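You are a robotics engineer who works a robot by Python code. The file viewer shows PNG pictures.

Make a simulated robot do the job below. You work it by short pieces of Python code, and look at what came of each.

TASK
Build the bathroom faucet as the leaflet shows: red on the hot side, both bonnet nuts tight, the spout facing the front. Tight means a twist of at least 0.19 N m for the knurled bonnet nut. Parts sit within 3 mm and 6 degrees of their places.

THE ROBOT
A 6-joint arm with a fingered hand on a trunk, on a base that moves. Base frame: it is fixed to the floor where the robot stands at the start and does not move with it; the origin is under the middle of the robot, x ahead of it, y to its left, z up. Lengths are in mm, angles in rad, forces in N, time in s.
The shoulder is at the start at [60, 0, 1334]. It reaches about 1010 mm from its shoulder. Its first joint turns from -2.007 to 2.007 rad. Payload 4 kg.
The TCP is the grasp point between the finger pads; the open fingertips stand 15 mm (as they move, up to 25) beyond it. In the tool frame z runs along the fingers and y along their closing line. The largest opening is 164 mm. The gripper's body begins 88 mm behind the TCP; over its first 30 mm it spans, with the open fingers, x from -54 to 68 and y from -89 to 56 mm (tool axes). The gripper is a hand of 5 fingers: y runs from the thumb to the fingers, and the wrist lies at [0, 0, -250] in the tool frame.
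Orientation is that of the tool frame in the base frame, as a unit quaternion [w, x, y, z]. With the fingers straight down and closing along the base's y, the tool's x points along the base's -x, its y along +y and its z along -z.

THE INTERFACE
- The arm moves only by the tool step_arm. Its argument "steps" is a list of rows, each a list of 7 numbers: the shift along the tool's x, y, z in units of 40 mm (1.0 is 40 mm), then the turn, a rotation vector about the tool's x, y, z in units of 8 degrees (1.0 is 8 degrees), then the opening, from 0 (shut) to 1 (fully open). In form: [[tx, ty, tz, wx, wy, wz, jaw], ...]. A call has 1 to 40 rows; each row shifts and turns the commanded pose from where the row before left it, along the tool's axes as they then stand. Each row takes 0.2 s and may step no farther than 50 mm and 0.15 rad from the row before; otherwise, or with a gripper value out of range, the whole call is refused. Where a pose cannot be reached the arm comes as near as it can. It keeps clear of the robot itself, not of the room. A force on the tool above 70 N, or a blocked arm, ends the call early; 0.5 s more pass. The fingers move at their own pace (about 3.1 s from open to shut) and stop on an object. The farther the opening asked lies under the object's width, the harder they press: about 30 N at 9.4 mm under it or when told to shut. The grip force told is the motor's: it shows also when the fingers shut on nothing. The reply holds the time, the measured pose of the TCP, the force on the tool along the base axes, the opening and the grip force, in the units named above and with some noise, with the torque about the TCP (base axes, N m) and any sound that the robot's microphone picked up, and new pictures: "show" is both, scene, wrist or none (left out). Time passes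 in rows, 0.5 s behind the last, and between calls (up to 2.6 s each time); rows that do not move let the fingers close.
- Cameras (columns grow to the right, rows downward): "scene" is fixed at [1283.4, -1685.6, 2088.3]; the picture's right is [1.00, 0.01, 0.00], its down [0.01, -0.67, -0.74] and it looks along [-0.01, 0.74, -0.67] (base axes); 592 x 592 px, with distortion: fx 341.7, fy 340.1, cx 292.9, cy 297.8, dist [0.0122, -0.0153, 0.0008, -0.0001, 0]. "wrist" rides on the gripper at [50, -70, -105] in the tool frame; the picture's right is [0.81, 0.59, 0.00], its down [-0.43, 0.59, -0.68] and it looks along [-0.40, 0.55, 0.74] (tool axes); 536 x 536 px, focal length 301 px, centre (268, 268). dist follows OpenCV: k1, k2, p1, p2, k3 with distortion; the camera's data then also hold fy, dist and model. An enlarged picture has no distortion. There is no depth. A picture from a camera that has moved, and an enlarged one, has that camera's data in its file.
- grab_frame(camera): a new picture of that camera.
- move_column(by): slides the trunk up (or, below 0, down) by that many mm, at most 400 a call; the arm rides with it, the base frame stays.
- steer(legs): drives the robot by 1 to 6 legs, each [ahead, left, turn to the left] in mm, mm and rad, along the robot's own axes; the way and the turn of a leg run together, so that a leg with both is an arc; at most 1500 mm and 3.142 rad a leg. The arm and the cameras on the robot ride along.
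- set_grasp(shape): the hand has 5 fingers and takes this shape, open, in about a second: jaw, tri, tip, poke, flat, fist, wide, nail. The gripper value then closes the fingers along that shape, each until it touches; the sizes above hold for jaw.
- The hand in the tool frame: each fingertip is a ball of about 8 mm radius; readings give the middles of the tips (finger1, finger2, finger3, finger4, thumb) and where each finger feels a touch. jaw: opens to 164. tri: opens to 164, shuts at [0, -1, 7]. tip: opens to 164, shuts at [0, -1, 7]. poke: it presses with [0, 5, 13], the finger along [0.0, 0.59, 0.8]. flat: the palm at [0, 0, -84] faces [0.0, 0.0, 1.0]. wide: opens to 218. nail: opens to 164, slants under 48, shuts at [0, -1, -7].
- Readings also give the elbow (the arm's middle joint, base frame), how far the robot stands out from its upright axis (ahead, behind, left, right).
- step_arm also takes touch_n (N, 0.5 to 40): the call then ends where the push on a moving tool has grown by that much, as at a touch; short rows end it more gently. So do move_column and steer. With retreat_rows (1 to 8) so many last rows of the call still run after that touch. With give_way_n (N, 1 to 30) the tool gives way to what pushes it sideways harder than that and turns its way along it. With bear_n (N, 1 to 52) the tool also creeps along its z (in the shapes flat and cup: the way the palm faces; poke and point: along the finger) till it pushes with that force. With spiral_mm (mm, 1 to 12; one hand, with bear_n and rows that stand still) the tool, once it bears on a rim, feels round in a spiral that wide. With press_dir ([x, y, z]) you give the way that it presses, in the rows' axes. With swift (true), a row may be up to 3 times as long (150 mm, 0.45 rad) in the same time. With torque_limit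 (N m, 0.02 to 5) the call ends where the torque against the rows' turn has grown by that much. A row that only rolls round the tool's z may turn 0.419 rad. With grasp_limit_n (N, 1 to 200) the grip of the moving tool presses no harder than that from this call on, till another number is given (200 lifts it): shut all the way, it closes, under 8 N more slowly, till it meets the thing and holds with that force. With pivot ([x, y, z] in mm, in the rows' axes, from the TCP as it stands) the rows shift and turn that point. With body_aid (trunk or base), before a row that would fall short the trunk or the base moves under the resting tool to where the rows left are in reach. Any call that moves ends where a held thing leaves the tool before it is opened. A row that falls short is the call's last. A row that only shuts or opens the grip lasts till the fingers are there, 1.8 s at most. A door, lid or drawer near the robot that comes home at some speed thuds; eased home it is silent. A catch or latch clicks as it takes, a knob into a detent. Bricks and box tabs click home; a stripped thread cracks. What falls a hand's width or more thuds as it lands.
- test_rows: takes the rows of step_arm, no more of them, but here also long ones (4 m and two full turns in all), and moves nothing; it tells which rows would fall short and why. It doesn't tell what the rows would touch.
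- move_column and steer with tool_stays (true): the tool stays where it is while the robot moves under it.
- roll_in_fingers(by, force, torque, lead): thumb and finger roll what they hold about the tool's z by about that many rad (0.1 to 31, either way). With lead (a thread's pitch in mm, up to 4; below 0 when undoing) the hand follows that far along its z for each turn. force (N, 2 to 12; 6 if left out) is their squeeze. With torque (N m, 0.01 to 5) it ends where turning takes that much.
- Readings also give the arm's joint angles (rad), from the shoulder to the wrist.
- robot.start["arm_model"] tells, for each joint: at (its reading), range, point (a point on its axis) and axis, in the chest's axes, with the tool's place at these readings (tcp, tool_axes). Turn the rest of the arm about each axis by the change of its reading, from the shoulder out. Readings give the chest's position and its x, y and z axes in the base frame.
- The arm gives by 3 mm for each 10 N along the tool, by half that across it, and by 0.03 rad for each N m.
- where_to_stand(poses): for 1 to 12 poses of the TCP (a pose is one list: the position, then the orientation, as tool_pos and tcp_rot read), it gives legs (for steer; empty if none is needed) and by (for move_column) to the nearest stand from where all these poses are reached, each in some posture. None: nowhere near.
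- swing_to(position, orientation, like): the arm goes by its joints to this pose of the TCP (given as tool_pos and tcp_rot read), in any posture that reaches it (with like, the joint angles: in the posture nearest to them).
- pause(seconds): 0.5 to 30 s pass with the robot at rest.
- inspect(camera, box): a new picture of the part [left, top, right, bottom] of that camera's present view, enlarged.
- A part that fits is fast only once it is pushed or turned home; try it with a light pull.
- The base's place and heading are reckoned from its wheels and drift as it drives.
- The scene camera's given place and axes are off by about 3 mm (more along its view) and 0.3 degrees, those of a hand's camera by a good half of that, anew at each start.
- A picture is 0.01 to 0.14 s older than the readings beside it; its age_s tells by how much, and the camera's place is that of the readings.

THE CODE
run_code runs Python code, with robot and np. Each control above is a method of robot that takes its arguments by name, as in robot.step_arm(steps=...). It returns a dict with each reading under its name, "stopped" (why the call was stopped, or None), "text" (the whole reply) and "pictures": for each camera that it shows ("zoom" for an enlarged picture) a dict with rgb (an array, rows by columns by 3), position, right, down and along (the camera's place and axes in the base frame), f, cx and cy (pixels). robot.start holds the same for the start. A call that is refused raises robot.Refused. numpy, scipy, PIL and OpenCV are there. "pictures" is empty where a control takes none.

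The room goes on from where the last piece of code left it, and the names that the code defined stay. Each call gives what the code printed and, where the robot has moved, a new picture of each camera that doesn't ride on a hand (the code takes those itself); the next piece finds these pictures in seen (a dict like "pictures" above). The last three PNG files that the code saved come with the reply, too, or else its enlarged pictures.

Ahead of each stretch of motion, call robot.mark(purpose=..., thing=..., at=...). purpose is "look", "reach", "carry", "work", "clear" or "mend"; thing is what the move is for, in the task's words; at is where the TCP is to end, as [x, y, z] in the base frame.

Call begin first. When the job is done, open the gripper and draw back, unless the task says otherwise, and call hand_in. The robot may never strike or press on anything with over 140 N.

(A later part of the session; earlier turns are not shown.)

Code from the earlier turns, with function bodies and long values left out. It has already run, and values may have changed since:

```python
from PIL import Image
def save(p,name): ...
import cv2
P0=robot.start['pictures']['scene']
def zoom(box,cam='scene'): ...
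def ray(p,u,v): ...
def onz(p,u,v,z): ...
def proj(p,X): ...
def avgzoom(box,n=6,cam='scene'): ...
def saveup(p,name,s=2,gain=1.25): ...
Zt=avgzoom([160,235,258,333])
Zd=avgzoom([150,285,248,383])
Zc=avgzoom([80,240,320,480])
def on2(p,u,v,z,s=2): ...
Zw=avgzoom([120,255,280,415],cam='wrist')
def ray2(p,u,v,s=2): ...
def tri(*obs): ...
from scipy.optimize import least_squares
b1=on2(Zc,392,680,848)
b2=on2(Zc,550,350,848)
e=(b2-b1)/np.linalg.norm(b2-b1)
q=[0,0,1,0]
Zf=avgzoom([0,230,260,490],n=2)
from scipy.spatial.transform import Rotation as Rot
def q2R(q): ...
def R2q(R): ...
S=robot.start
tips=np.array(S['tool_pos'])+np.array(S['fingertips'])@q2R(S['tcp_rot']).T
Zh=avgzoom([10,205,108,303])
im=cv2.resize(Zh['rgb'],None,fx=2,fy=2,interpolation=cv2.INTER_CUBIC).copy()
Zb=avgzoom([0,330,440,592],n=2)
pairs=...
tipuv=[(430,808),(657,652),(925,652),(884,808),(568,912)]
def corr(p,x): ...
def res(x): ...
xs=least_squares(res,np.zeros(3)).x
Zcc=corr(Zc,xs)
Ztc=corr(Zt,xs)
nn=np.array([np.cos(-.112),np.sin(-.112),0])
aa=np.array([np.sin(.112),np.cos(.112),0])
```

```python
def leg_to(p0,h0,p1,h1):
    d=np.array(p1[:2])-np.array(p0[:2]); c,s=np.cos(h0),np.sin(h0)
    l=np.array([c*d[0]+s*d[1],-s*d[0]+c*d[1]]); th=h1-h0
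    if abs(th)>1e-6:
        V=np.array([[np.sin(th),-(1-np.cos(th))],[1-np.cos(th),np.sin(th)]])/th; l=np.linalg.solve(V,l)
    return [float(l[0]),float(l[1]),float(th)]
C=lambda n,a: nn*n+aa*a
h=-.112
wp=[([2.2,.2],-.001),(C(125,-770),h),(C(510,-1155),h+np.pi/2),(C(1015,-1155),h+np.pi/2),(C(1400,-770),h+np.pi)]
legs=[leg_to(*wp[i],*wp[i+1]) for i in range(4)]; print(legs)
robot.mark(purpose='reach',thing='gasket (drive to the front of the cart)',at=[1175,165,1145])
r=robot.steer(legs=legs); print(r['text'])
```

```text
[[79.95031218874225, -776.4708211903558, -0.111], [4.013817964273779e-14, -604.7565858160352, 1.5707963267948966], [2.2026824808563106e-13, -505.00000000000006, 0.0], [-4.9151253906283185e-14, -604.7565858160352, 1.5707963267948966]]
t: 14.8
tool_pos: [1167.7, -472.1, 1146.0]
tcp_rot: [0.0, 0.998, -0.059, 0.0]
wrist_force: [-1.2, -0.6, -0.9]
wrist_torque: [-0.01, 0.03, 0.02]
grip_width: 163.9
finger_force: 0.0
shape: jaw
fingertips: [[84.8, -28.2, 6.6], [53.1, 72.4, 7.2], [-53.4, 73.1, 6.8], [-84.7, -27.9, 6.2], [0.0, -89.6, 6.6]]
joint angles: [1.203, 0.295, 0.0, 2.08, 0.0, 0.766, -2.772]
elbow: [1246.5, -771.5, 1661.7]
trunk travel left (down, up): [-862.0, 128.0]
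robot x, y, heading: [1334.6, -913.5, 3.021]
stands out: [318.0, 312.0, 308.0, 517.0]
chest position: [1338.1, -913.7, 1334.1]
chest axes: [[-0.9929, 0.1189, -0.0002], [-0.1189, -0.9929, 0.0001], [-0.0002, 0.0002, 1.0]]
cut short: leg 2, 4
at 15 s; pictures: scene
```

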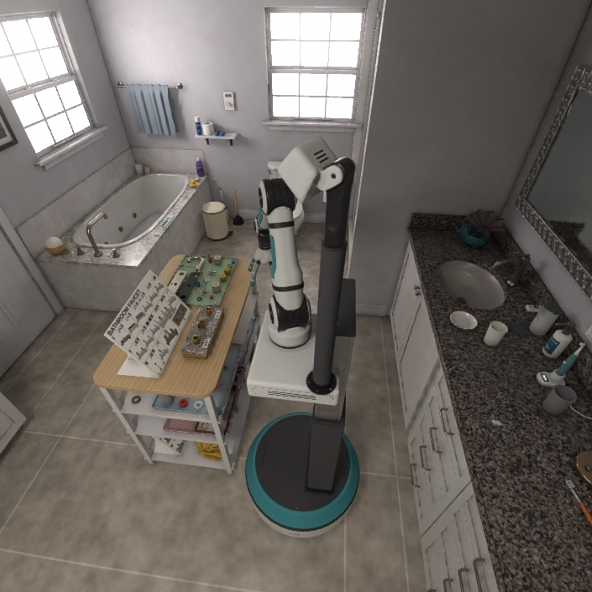

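```python
W=robot.grab_frame(camera='wrist')['pictures']['wrist']; saveup(W,'a.png')
Zr=corr(avgzoom([200,380,380,560],n=2),xs)
im=cv2.resize(Zr['rgb'],None,fx=2,fy=2,interpolation=cv2.INTER_CUBIC).copy()
for z,rad,col in ((0,308,(255,0,0)),(250,308,(255,255,0))):
  for t in np.linspace(0,2*np.pi,90):
    uv=proj(Zr,[1334.6+rad*np.cos(t),-913.5+rad*np.sin(t),z])*2+.5; cv2.circle(im,(int(uv[0]),int(uv[1])),2,col,-1)
Image.fromarray(im).save('b.png')
Zh=corr(avgzoom([215,205,313,303]),xs)
tips=np.array(r['tool_pos'])+np.array(r['fingertips'])@q2R(r['tcp_rot']).T
im=cv2.resize(Zh['rgb'],None,fx=2,fy=2,interpolation=cv2.INTER_CUBIC).copy()
for t in tips:
    uv=proj(Zh,t)*2+.5; print(t,uv); cv2.circle(im,(int(uv[0]),int(uv[1])),3,(255,0,0),-1)
Image.fromarray(im).save('c.png')
```

```text
[1255.2 -454.1 1139.4] [905.3 846.5]
[1211.9 -550.3 1138.8] [ 779.6 1009.9]
[1106.1 -538.4 1139.2] [489.1 985. ]
[1086.9 -434.4 1139.8] [464.9 809.6]
[1178.3 -383.1 1139.4] [711.9 733.3]
at 15 s; pictures: a.png, b.png, c.png
```

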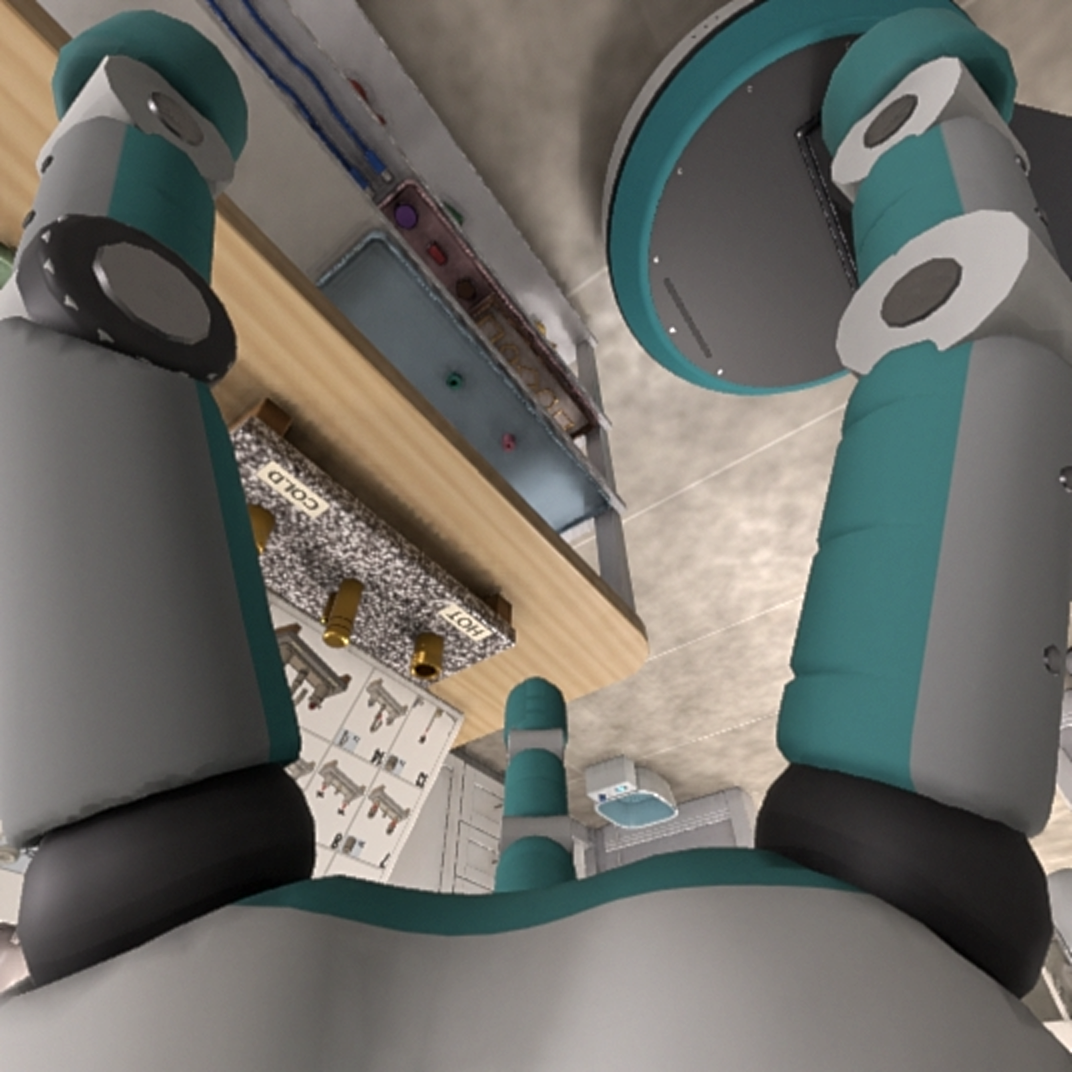

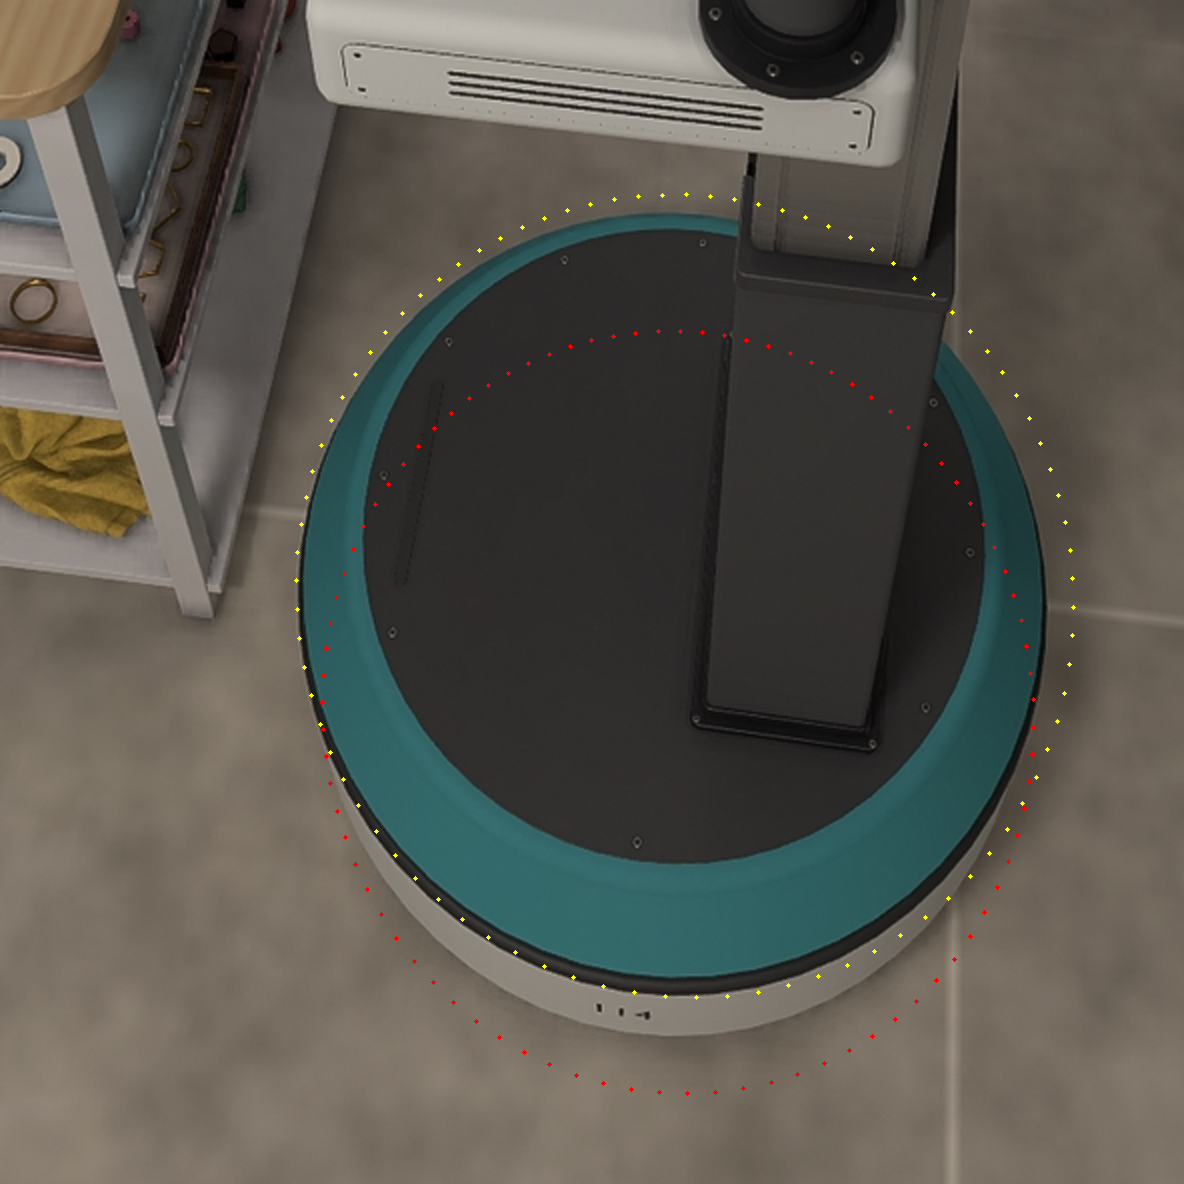

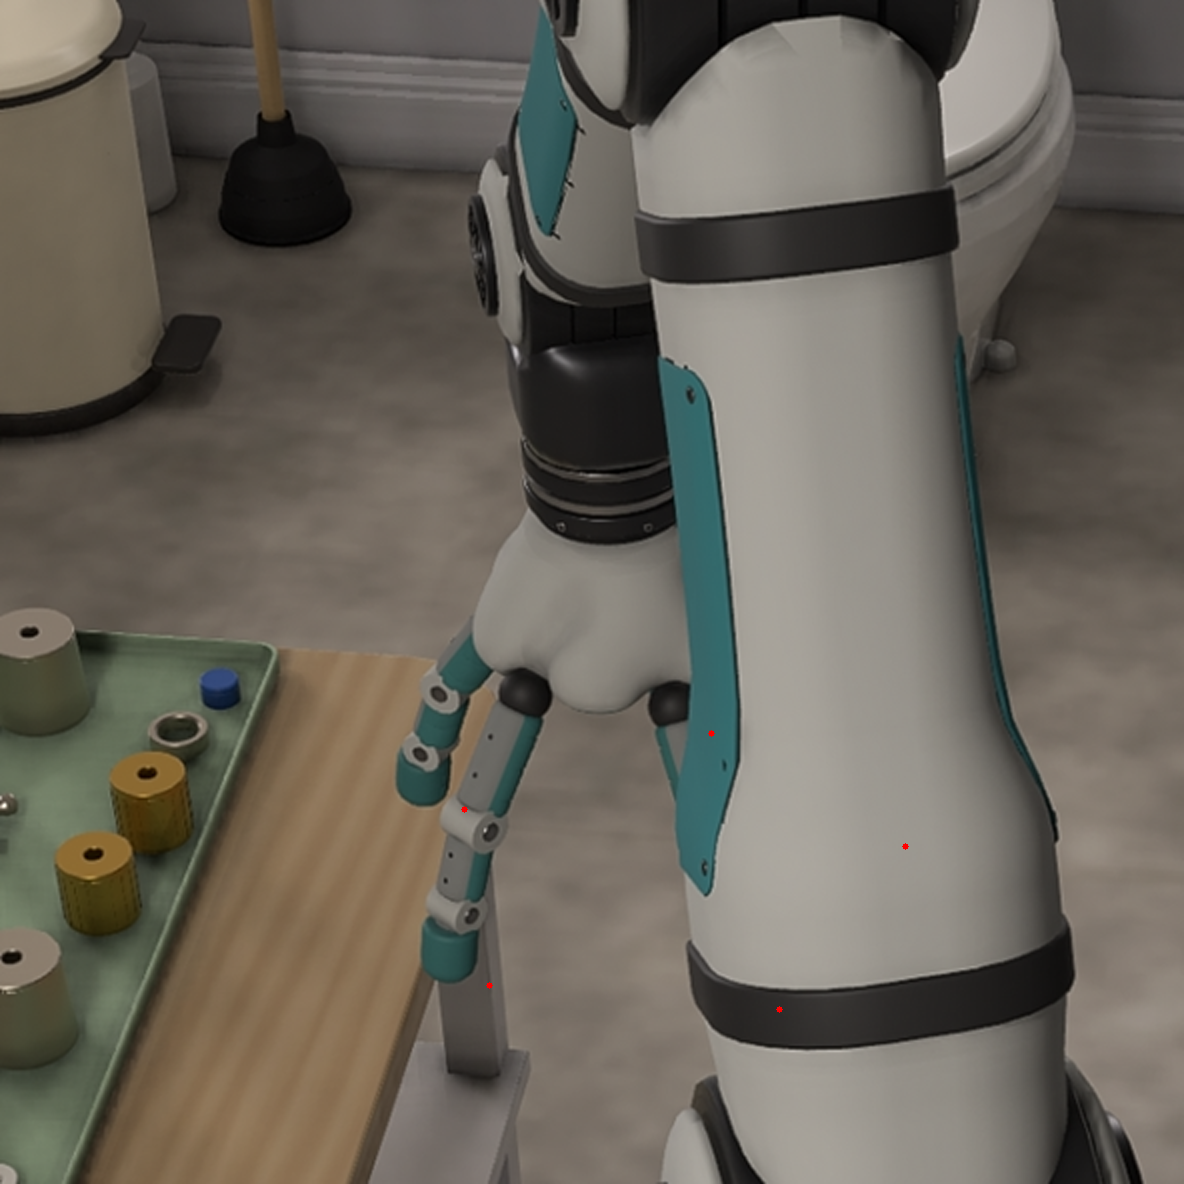

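```python
robot.mark(purpose='reach',thing='gasket (stand at the front of the cart)',at=[1195,170,1145])
r=robot.steer(legs=[[46,-635,0.0]]); print(r['text'])
W=robot.grab_frame(camera='wrist')['pictures']['wrist']; saveup(W,'a.png')
Zr=corr(avgzoom([220,300,380,460],n=2),xs)
im=cv2.resize(Zr['rgb'],None,fx=2,fy=2,interpolation=cv2.INTER_CUBIC).copy()
bx,by,_=r['robot x, y, heading']
for z,rad,col in ((250,300,(255,255,0)),):
  for t in np.linspace(0,2*np.pi,90):
    uv=proj(Zr,[bx+rad*np.cos(t),by+rad*np.sin(t),z])*2+.5; cv2.circle(im,(int(uv[0]),int(uv[1])),2,col,-1)
Image.fromarray(im).save('b.png')
```

```text
t: 18.9
tool_pos: [1192.3, 166.4, 1144.4]
tcp_rot: [0.001, 0.999, -0.054, 0.0]
wrist_force: [-0.1, 0.0, -1.0]
wrist_torque: [-0.02, -0.01, -0.01]
grip_width: 163.9
finger_force: 0.1
shape: jaw
fingertips: [[84.8, -28.2, 6.6], [53.1, 72.4, 7.2], [-53.4, 73.1, 6.8], [-84.7, -27.9, 6.2], [0.0, -89.6, 6.6]]
joint angles: [1.203, 0.295, 0.0, 2.08, 0.0, 0.766, -2.773]
elbow: [1270.9, -132.8, 1660.1]
trunk travel left (down, up): [-862.0, 128.0]
robot x, y, heading: [1364.7, -276.3, 3.03]
stands out: [318.0, 310.0, 309.0, 518.0]
chest position: [1366.1, -272.4, 1333.7]
chest axes: [[-0.9941, 0.1082, -0.0002], [-0.1082, -0.9941, 0.0008], [-0.0001, 0.0008, 1.0]]
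at 19 s; pictures: scene, a.png, b.png
```

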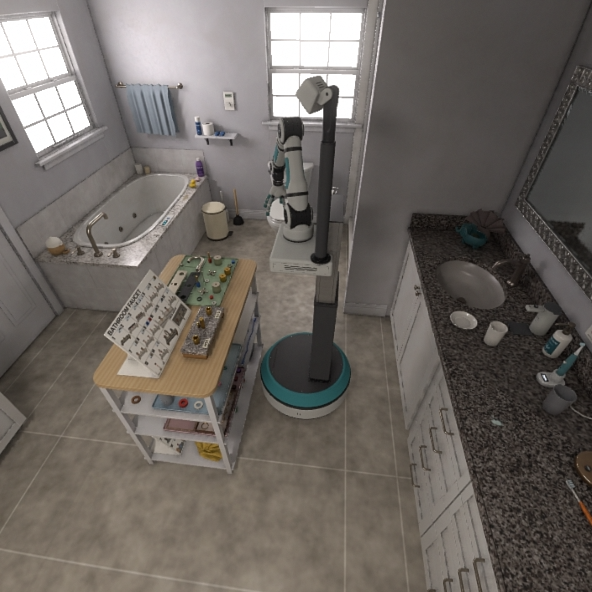

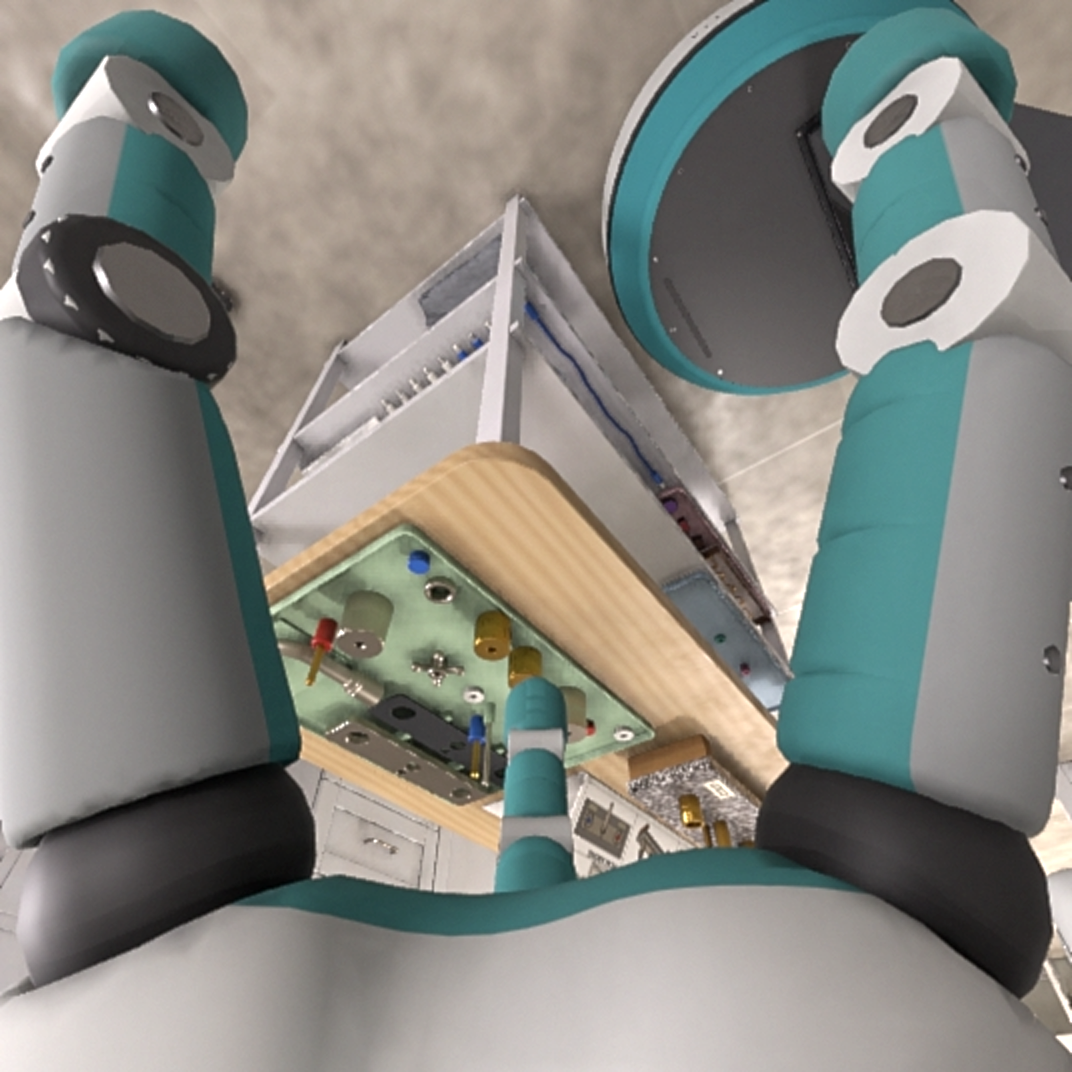

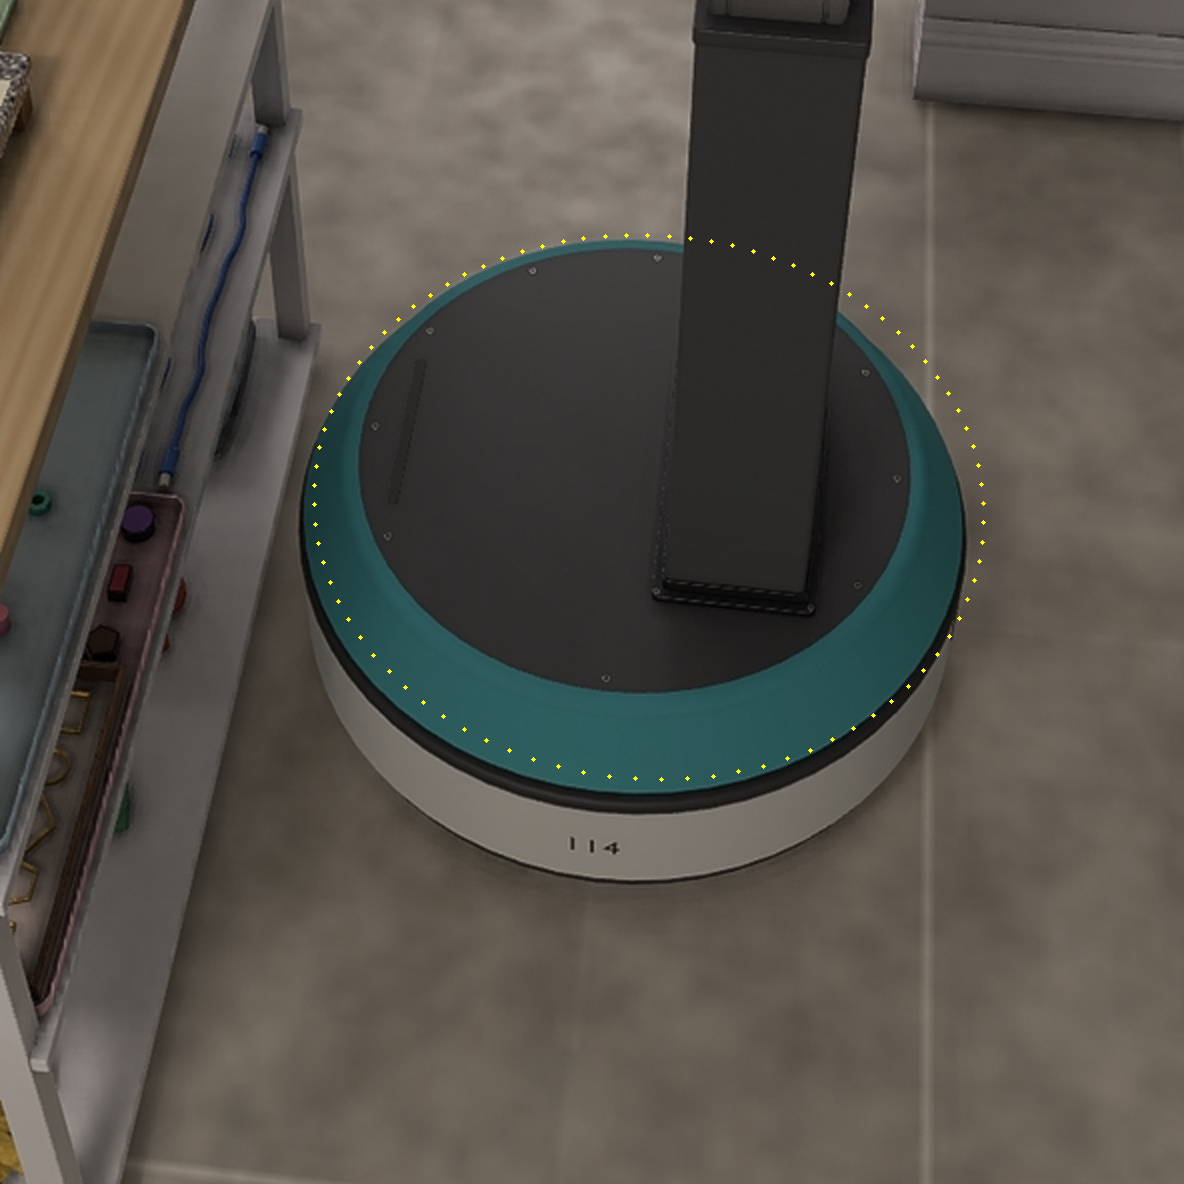

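```python
np.set_printoptions(precision=3,suppress=True,linewidth=150)
for i in range(4):
    g=robot.grab_frame(camera='wrist'); p=g['pictures']['wrist']; print(list(g.keys()) if i==0 else '',p['position'],p['right'],p['down'],p['along'])
print(g['text'])
W1=avgzoom([130,250,330,420],cam='wrist'); saveup(W1,'a.png')
W1b=avgzoom([290,350,390,440],cam='wrist'); saveup(W1b,'b.png')
print(W1['f'],W1b['f'])
```

```text
['stopped', 'text', 'taken', 'pictures'] [1247.7  231.1 1250.6] [ 0.741 -0.671  0.002] [-0.495 -0.544  0.678] [-0.454 -0.503 -0.736]
 [1247.7  231.1 1250.6] [ 0.741 -0.671  0.002] [-0.495 -0.544  0.678] [-0.454 -0.503 -0.736]
 [1247.7  231.1 1250.6] [ 0.741 -0.671  0.002] [-0.495 -0.544  0.678] [-0.454 -0.503 -0.736]
 [1247.7  231.1 1250.6] [ 0.741 -0.671  0.002] [-0.495 -0.544  0.678] [-0.454 -0.503 -0.736]
taken
807.4 1614.7
at 19 s; pictures: a.png, b.png
```

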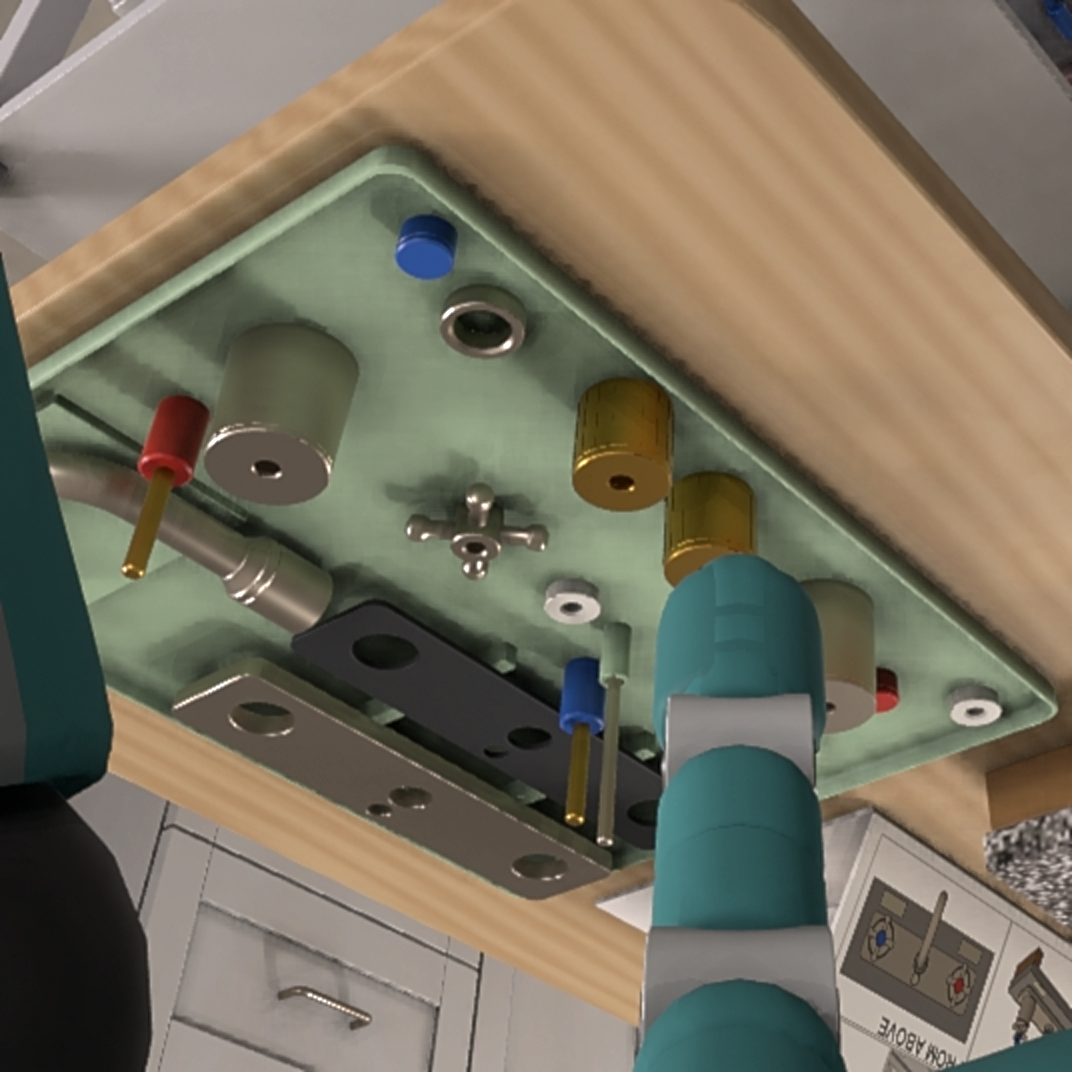

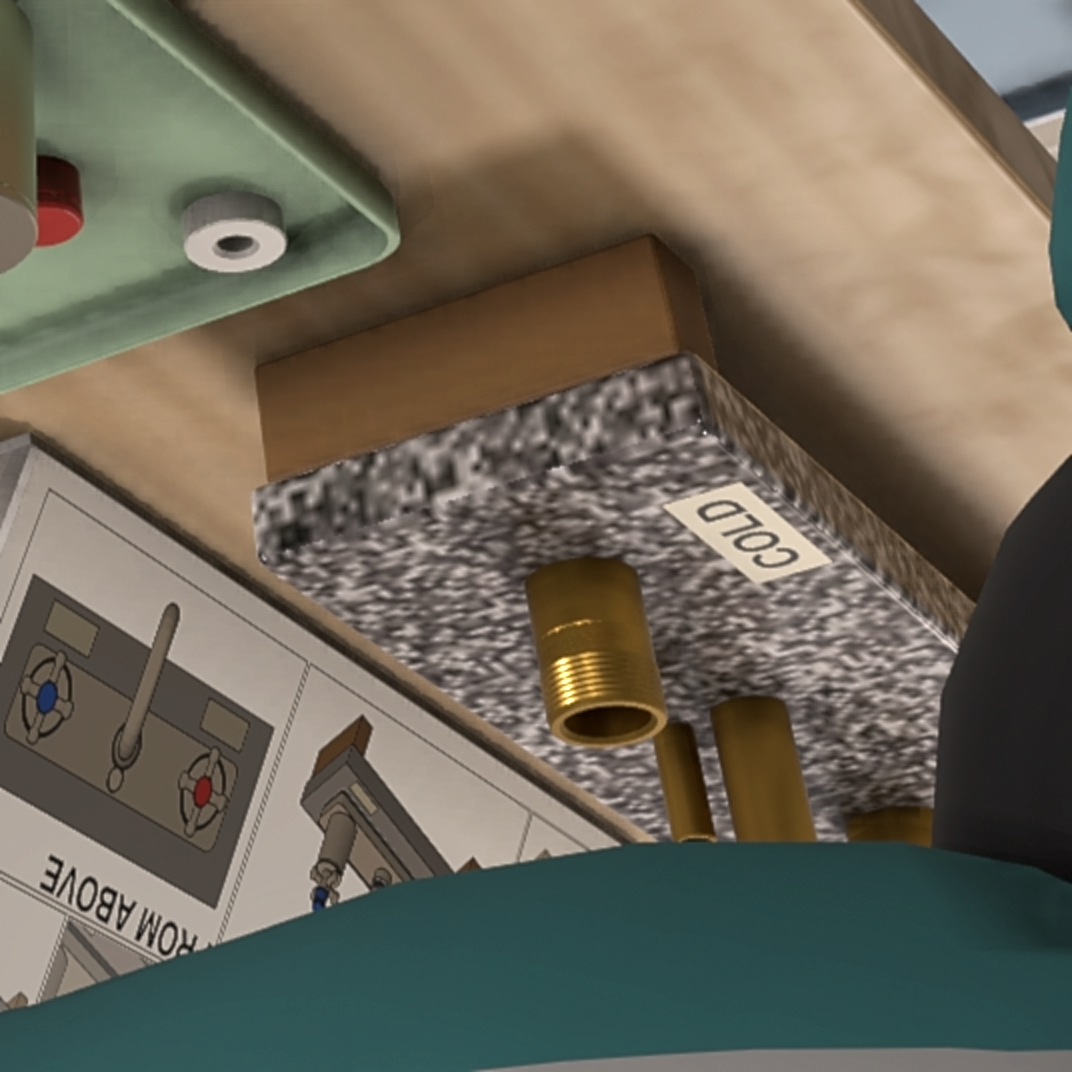

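```python
OBS=[]  # (view, name, u, v) in 2x pixel coordinates
VIEWS={}
def addview(key,p,kind,shot=None): VIEWS[key]=dict(p={k:v for k,v in p.items() if k!='rgb'},kind=kind,shot=shot or key)
def addobs(key,d,s=2):
    for n,(u,v) in d.items(): OBS.append((key,n,(u+.5)/s-.5,(v+.5)/s-.5))
addview('Zt',Zt,'scene');addview('Zd',Zd,'scene');addview('W1',W1,'wrist','s1');addview('W1b',W1b,'wrist','s1');addview('Zw',Zw,'old')
addobs('Zt',dict(pl_c=(263,468),pl_m=(191,591),pl_s=(146,588),g_c=(419,489),g_m=(353,613),g_s=(308,610),g_h=(282,747),redtop=(584,212),slv2=(690,269),slv1=(672,594),capB=(881,318),ring=(839,365),han2=(621,447),han1=(517,667),knob=(266,352),nut2=(808,410),nut1=(753,491),wash2=(568,549),wash1=(652,818),bluetop=(439,498),rodtop=(506,441),capR=(619,743),oring=(476,767),cold=(582,889)))
addobs('Zd',dict(cold=(704,286),hot=(550,633),post=(618,408),tube=(579,458)))
addobs('Zw',dict(pl_c=(571,587),pl_m=(372,431),pl_s=(427,408),pl_h=(135,246),g_c=(396,634),g_m=(191,493),g_s=(242,470),redtop=(551,1006),slv2=(441,964),capB=(330,938),ring=(286,890),han2=(277,765),knob=(836,683)))
addobs('W1',dict(pl_c=(261,718),pl_m=(410,797),pl_s=(380,810),pl_h=(538,867),g_c=(385,651),g_m=(529,738),g_s=(497,752),redtop=(133,572),slv2=(266,468),capB=(425,257),ring=(483,330),han2=(475,547),nut2=(621,483),wash2=(572,607),wash1=(976,712),bluetop=(574,821),rodtop=(605,843)))
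addobs('W1b',dict(wash1=(236,243),cold=(609,722)))
def camaxes(p): return np.array([p['right'],p['down'],p['along']],float).T
def orth(Rm):
    U,_,Vt=np.linalg.svd(Rm); return U@Vt
CAL=dict(scene=np.r_[xs,0,0,0],he=np.zeros(6),drift=np.zeros(3),shots={})
def fixcam(p,kind,cal=None,shot=None):
    cal=cal or CAL; q=dict(p); Rc=orth(camaxes(p)); o=np.array(p['position'],float)
    if kind=='scene':
        Rc=Rot.from_rotvec(cal['scene'][:3]).as_matrix()@Rc; o=o+cal['scene'][3:]
    else:
        o=o+Rc@cal['he'][3:]; Rc=Rc@Rot.from_rotvec(cal['he'][:3]).as_matrix()
        if shot in cal['shots']:
            s=cal['shots'][shot]; Rc=Rot.from_rotvec(s[:3]).as_matrix()@Rc; o=o+s[3:]
    if kind in('scene','old'):
        d=cal['drift']; Rd=Rot.from_rotvec([0,0,d[2]]).as_matrix(); c=np.array([800,-300,0.])
        o=Rd@(o-c)+c+np.r_[d[:2],0]; Rc=Rd@Rc
    q['position']=o;q['right'],q['down'],q['along']=Rc.T; return q
PT={}; PRI=[]
def bundle(verbose=True):
    global CAL
    cnt={}
    for k,n,u,v in OBS: cnt.setdefault(n,set()).add(VIEWS[k]['shot'] if VIEWS[k]['kind']!='scene' else 'scene')
    names=[n for n in cnt if len(cnt[n])>1]
    shots=sorted({v['shot'] for v in VIEWS.values() if v['kind']!='scene'})
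    obs=[o for o in OBS if o[1] in names]
    for n in names:
        if n not in PT:
            PT[n]=tri(*[(fixcam(VIEWS[k]['p'],VIEWS[k]['kind']),u,v,1) for k,m,u,v in obs if m==n])[0]
    x0=np.r_[CAL['scene'],CAL['he'],CAL['drift'],np.concatenate([CAL['shots'].get(s,np.zeros(6)) for s in shots]),np.concatenate([PT[n] for n in names])]
    def unpack(x):
        cal=dict(scene=x[:6],he=x[6:12],drift=x[12:15],shots={s:x[15+6*i:21+6*i] for i,s in enumerate(shots)})
        return cal,dict(zip(names,x[15+6*len(shots):].reshape(-1,3)))
    byv={}
    for o in obs: byv.setdefault(o[0],[]).append(o)
    def f(x):
        cal,pt=unpack(x); r=[]
        for k,os in byv.items():
            V=VIEWS[k]; c=fixcam(V['p'],V['kind'],cal,V['shot'])
            r.append(((proj(c,[pt[o[1]] for o in os])-np.array([o[2:] for o in os]))/0.6).ravel())
        r.append(cal['scene']/np.r_[[.005]*3,[3]*3]); r.append(cal['he']/np.r_[[.003]*3,[1.7]*3]); r.append(cal['drift']/[30,30,.03])
        for s in shots: r.append(cal['shots'][s]/np.r_[[.0012]*3,[.4]*3])
        for g in PRI: r.append(np.atleast_1d(g(pt,cal)))
        return np.concatenate(r)
    sol=least_squares(f,x0,x_scale='jac',loss='soft_l1',f_scale=2)
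    CAL,pt=unpack(sol.x); PT.update(pt)
    if verbose:
        rr=f(sol.x); i=0
        for k,os in byv.items():
            e=rr[i:i+2*len(os)].reshape(-1,2)*.6; i+=2*len(os)
            print(k,'rms px',np.sqrt((e**2).mean()).round(2),[(o[1],ee.round(1).tolist()) for o,ee in zip(os,e) if np.abs(ee).max()>1.5])
        print('scene',np.degrees(CAL['scene'][:3]),CAL['scene'][3:],'he',np.degrees(CAL['he'][:3]),CAL['he'][3:],'drift',CAL['drift'])
        for s in shots: print(s,np.degrees(CAL['shots'][s][:3]),CAL['shots'][s][3:])
    return names
for n in bundle(): print(n,PT[n].round(1))
```

```text
Zt rms px 0.28 []
Zd rms px 0.31 []
Zw rms px 0.28 []
W1 rms px 0.27 []
W1b rms px 0.09 []
scene [0.339 0.09  0.091] [0.168 0.404 0.396] he [-0.009 -0.113  0.014] [-0.154 -0.201 -0.012] drift [ 13.547 -14.783   0.002]
Zw [-0.019  0.009 -0.012] [-0.001 -0.01  -0.063]
s1 [-0.012  0.02  -0.001] [-0.002  0.003  0.056]
pl_c [ 629.1 -125.5  876.4]
pl_m [ 619.8 -220.3  876.3]
pl_s [ 598.3 -218.5  876.4]
g_c [ 705.6 -133.4  869.8]
g_m [ 696.6 -227.7  870.3]
g_s [ 674.9 -226.   870. ]
redtop [765.7  16.3 929.6]
slv2 [817.8   4.1 904.7]
capB [907.1  14.4 867.5]
ring [891.7 -24.2 865.6]
han2 [ 799.4 -103.8  874.5]
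knob [602.5 -21.6 870.2]
nut2 [891.  -96.7 892.1]
wash2 [ 784.4 -170.8  863.7]
wash1 [ 859.9 -360.1  863.3]
bluetop [ 745.2 -216.5  929.9]
rodtop [ 778.  -204.7  953.9]
cold [ 866.6 -484.7  937.5]
pl_h [ 610.2 -314.3  876.6]
at 19 s; pictures: none, as the robot has not moved
```

```python
def Rdown(psi):
    y=np.array([np.cos(psi),np.sin(psi),0]);z=np.array([0,0,-1.]);return np.array([np.cross(y,z),y,z]).T
ST={}
def upd(r):
    ST['r']=r; ST['p']=np.array(r['tool_pos'],float); ST['R']=q2R(r['tcp_rot']); ST['w']=r['grip_width']; return r
def brief(r,full=False):
    Rm=q2R(r['tcp_rot'])
    print('t',r['t'],'pos',r['tool_pos'],'psi %.4f'%(np.arctan2(Rm[1,1],Rm[0,1])%(2*np.pi)),'z',Rm[:,2].round(3),'F',r['wrist_force'],'T',r['wrist_torque'],'w',r['grip_width'],'gf',r['finger_force'],'stopped',r['stopped'])
    skip=('t:','tool_pos','tcp_rot','wrist_force','wrist_torque','grip_width','finger_force','shape','elbow','trunk','robot x','stands','chest')+(() if full else ('joint',))
    for l in r['text'].split('\n'):
        if not l.startswith(skip): print('   ',l)
def rows_from(poses,p0,R0):
    rows=[];p,Rm=p0,R0
    for pn,Rn,j in poses:
        rows.append([float(x) for x in np.r_[Rm.T@(pn-p)/40,Rot.from_matrix(Rm.T@Rn).as_rotvec()/np.radians(8),np.clip(j,0,1)]]); p,Rm=pn,Rn
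    return rows
def path(wps,p0,R0,j0,v=42,w=.135,blend=30,vend=None):
    """wps: (pos,R or None,opening mm or None); rounded corners, eased speed"""
    P=[np.array(p0,float)];Rs=[R0];J=[j0]
    for p,Rm,j in wps:
        P.append(np.array(p,float));Rs.append(Rs[-1] if Rm is None else Rm);J.append(J[-1] if j is None else j/164)
    n=len(P)-1; L=[np.linalg.norm(P[i+1]-P[i]) for i in range(n)]
    def lin(s):
        i=min(int(s),n-1);f=s-i; return P[i]+(P[i+1]-P[i])*f
    def pos(s):
        k=int(round(s))
        if 0<k<n and L[k-1]>1e-6 and L[k]>1e-6:
            b=min(blend,L[k-1]/2,L[k]/2); s0=k-b/L[k-1]; s1=k+b/L[k]
            if s0<s<s1:
                u=.5*(s-s0)/(k-s0) if s<k else .5+.5*(s-k)/(s1-k)
                return (1-u)**2*lin(s0)+2*u*(1-u)*P[k]+u*u*lin(s1)
        return lin(s)
    def rot(s):
        i=min(int(s),n-1);f=s-i; return Rs[i]@Rot.from_rotvec(f*Rot.from_matrix(Rs[i].T@Rs[i+1]).as_rotvec()).as_matrix()
    ss=np.linspace(0,n,200*n+1); pp=np.array([pos(s) for s in ss])
    ang=[np.linalg.norm(Rot.from_matrix(Rs[i].T@Rs[i+1]).as_rotvec())/200 for i in range(n)]
    dc=np.maximum(np.linalg.norm(np.diff(pp,axis=0),axis=1)/v,np.repeat(ang,200)/w)+1e-9
    c=np.r_[0,np.cumsum(dc)]; T=c[-1]
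    N=max(2,int(np.ceil(T+1.6))); wt=np.ones(N)
    if N>=5: wt[0]=.45;wt[1]=.85;wt[-1]=.3;wt[-2]=.75
    elif N>=3: wt[0]=.6;wt[-1]=.45
    while T/wt.sum()>1.0: wt=np.r_[wt[:len(wt)//2],1,wt[len(wt)//2:]]
    cs=np.cumsum(wt)/wt.sum()*T; sv=np.interp(cs,c,ss); sv[-1]=n
    return [(pos(s),rot(s),float(np.interp(s,np.arange(n+1),J))) for s in sv]
CMD={}
def sync(): CMD['p']=ST['p'].copy(); CMD['R']=ST['R'].copy()
def go(wps,v=42,w=.135,blend=30,hold=0,test=False,quiet=False,**kw):
    ps=path(wps,CMD['p'],CMD['R'],CMD['j'],v,w,blend); ps+= [ps[-1]]*hold
    rows=rows_from(ps,CMD['p'],CMD['R'])
    if test:
        print(len(rows),'rows',robot.test_rows(steps=rows)['text']); return
    r=upd(robot.step_arm(steps=rows,**kw))
    CMD['p'],CMD['R'],CMD['j']=ps[-1]
    if not quiet:
        brief(r); print('    err',(ST['p']-CMD['p']).round(1),'rot deg',np.degrees(Rot.from_matrix(ST['R']@CMD['R'].T).as_rotvec()).round(2))
    return r
robot.mark(purpose='reach',thing='gasket',at=[696,-235,869])
r=upd(robot.set_grasp(shape='tip')); brief(r,True); sync(); CMD['j']=1.
PSI=np.pi-0.096
go([([790,-170,1060],Rdown(PSI),110)],test=True)
```

```text
t 19.8 pos [1192.3, 166.1, 1144.5] psi 4.6044 z [-0.    -0.002 -1.   ] F [0.3, 0.4, 0.1] T [0.01, -0.01, -0.04] w 163.9 gf 0.0 stopped None
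    fingertips: [[108.5, -34.9, -6.9], [53.1, 72.4, 7.2], [-53.4, 73.1, 6.8], [-107.9, -35.8, -7.2], [0.0, -89.6, 6.6]]
    joint angles: [1.203, 0.295, 0.0, 2.08, 0.0, 0.766, -2.773]
15 rows every row is in reach
fingertips at the last pose, as now bent (base frame): [[813.0, -281.0, 1067.0], [711.0, -216.0, 1054.0], [721.0, -111.0, 1054.0], [834.0, -66.0, 1068.0], [879.0, -179.0, 1054.0]]
at 20 s; pictures: scene
```

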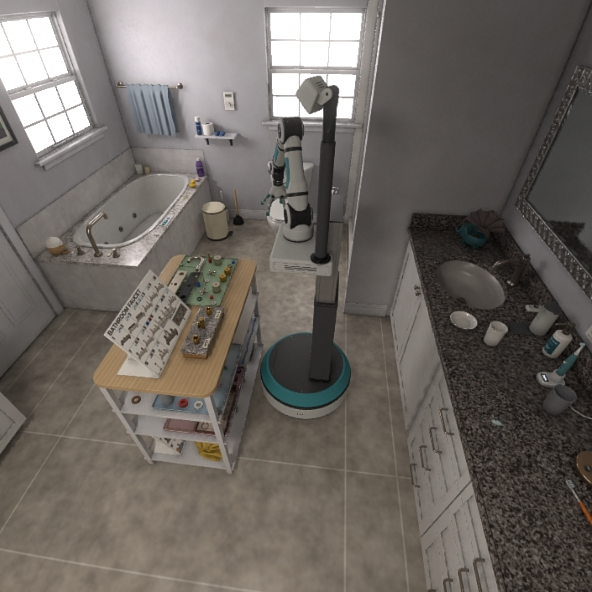

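```python
r=go([([790,-170,1060],Rdown(PSI),110)]); print(r['joint angles'])
W2=robot.grab_frame(camera='wrist')['pictures']['wrist']; saveup(W2,'a.png')
Zh=avgzoom([150,190,250,290]); saveup(Zh,'b.png')
```

```text
t 23.3 pos [787.5, -170.6, 1060.2] psi 3.0425 z [ 0.002  0.004 -1.   ] F [0.4, -0.3, 0.2] T [-0.02, -0.04, 0.01] w 108.2 gf 0.0 stopped None
    fingertips: [[111.7, -35.9, -9.5], [36.4, 48.9, 6.6], [-35.9, 49.1, 7.1], [-109.8, -36.5, -7.9], [-0.2, -61.3, 7.3]]
    err [-2.5 -0.6  0.2] rot deg [ 0.24 -0.09 -0.18]
[0.075, 0.625, 0.0, 1.826, -0.005, 0.691, -0.08]
at 23 s; pictures: scene, a.png, b.png
```

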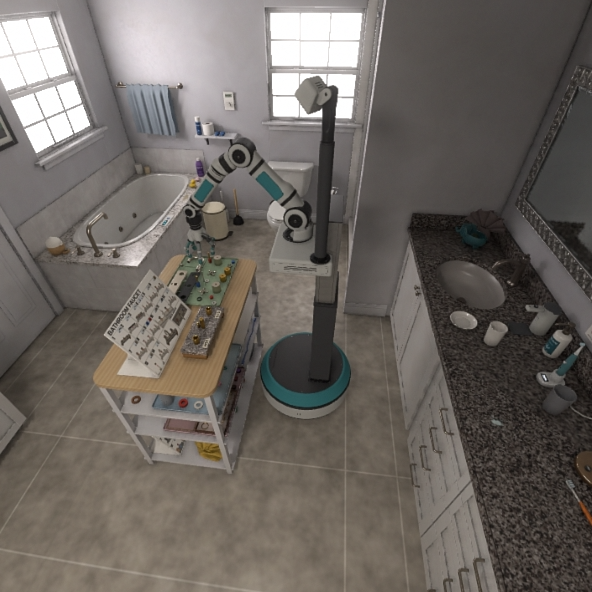

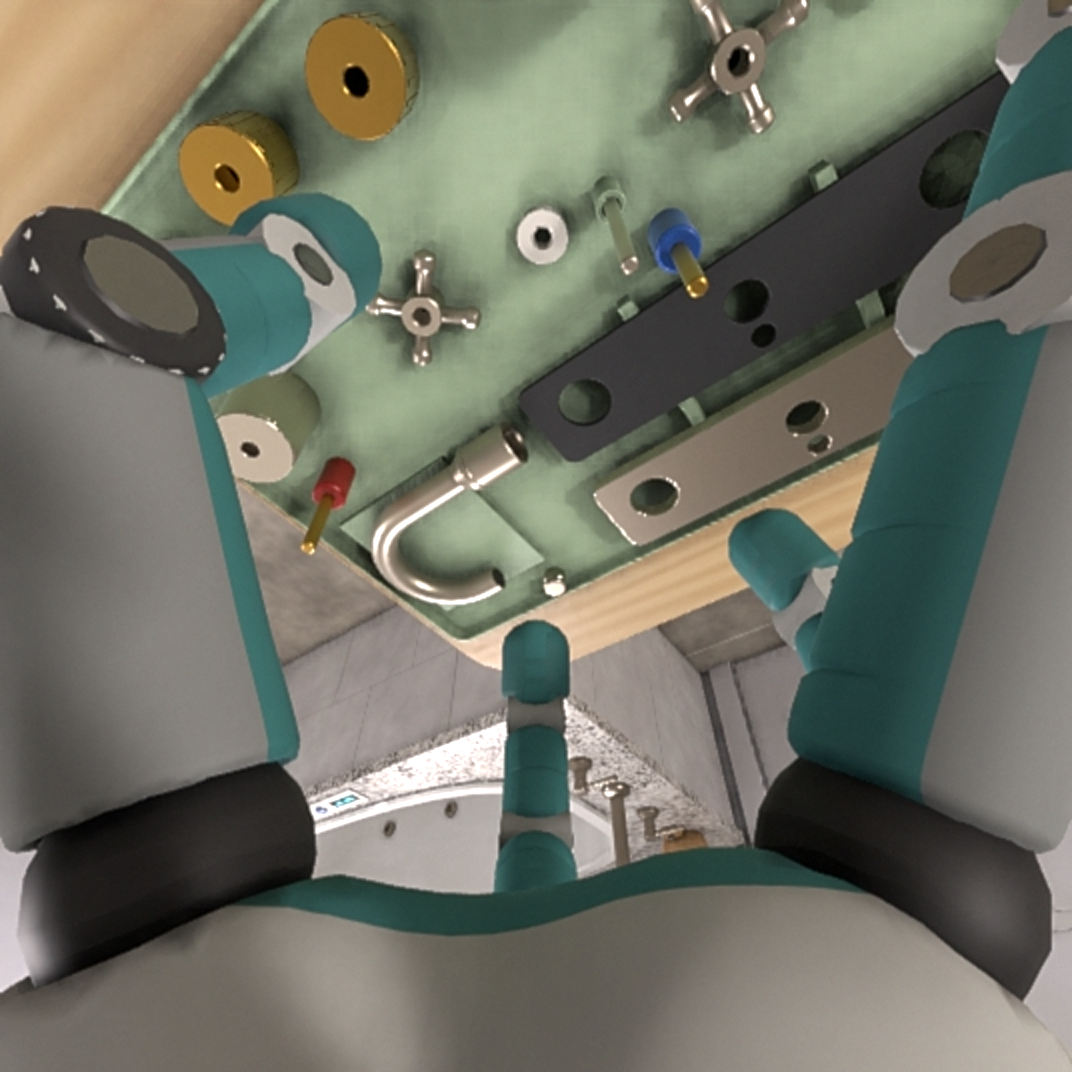

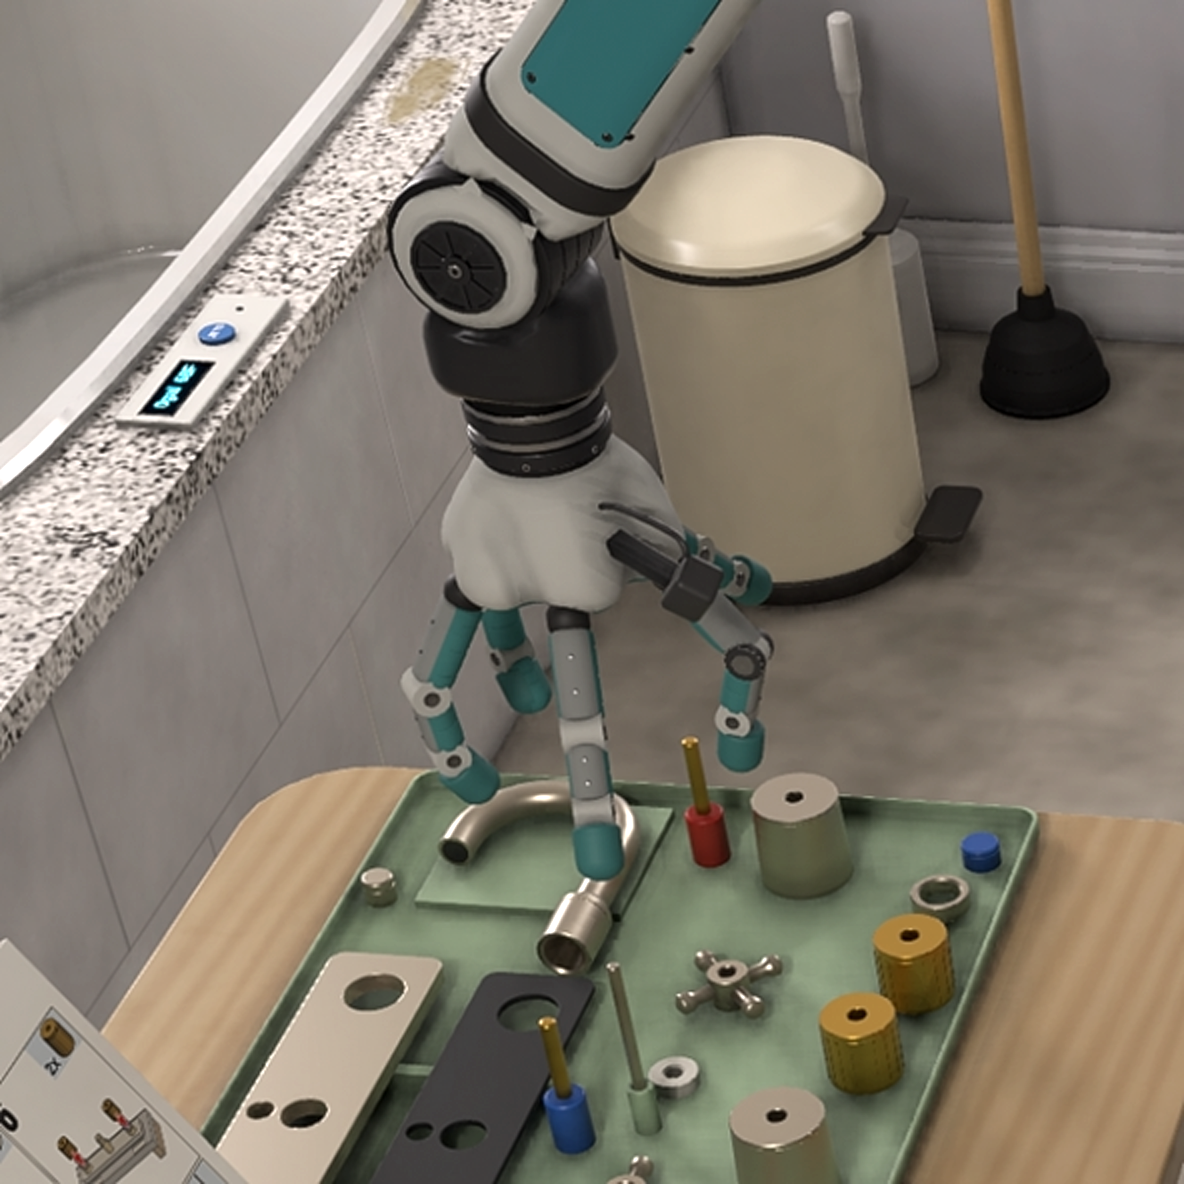

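```python
W2n=robot.grab_frame(camera='wrist')['pictures']['wrist']
print(W2['position'],W2n['position'],W2['along'],W2n['along'], np.abs(W2['rgb'].astype(float)-W2n['rgb']).mean())
W2a=avgzoom([250,20,510,280],cam='wrist'); saveup(W2a,'a.png')
W2b=avgzoom([110,150,310,350],cam='wrist'); saveup(W2b,'b.png')
W2c=avgzoom([70,0,300,230],cam='wrist'); saveup(W2c,'c.png')
print(W2a['position'])
```

```text
[ 850.7 -227.1 1164.7] [ 850.7 -227.1 1164.7] [-0.503  0.453 -0.736] [-0.503  0.453 -0.736] 5.953099474641717
[ 850.7 -227.1 1164.7]
at 23 s; pictures: a.png, b.png, c.png
```

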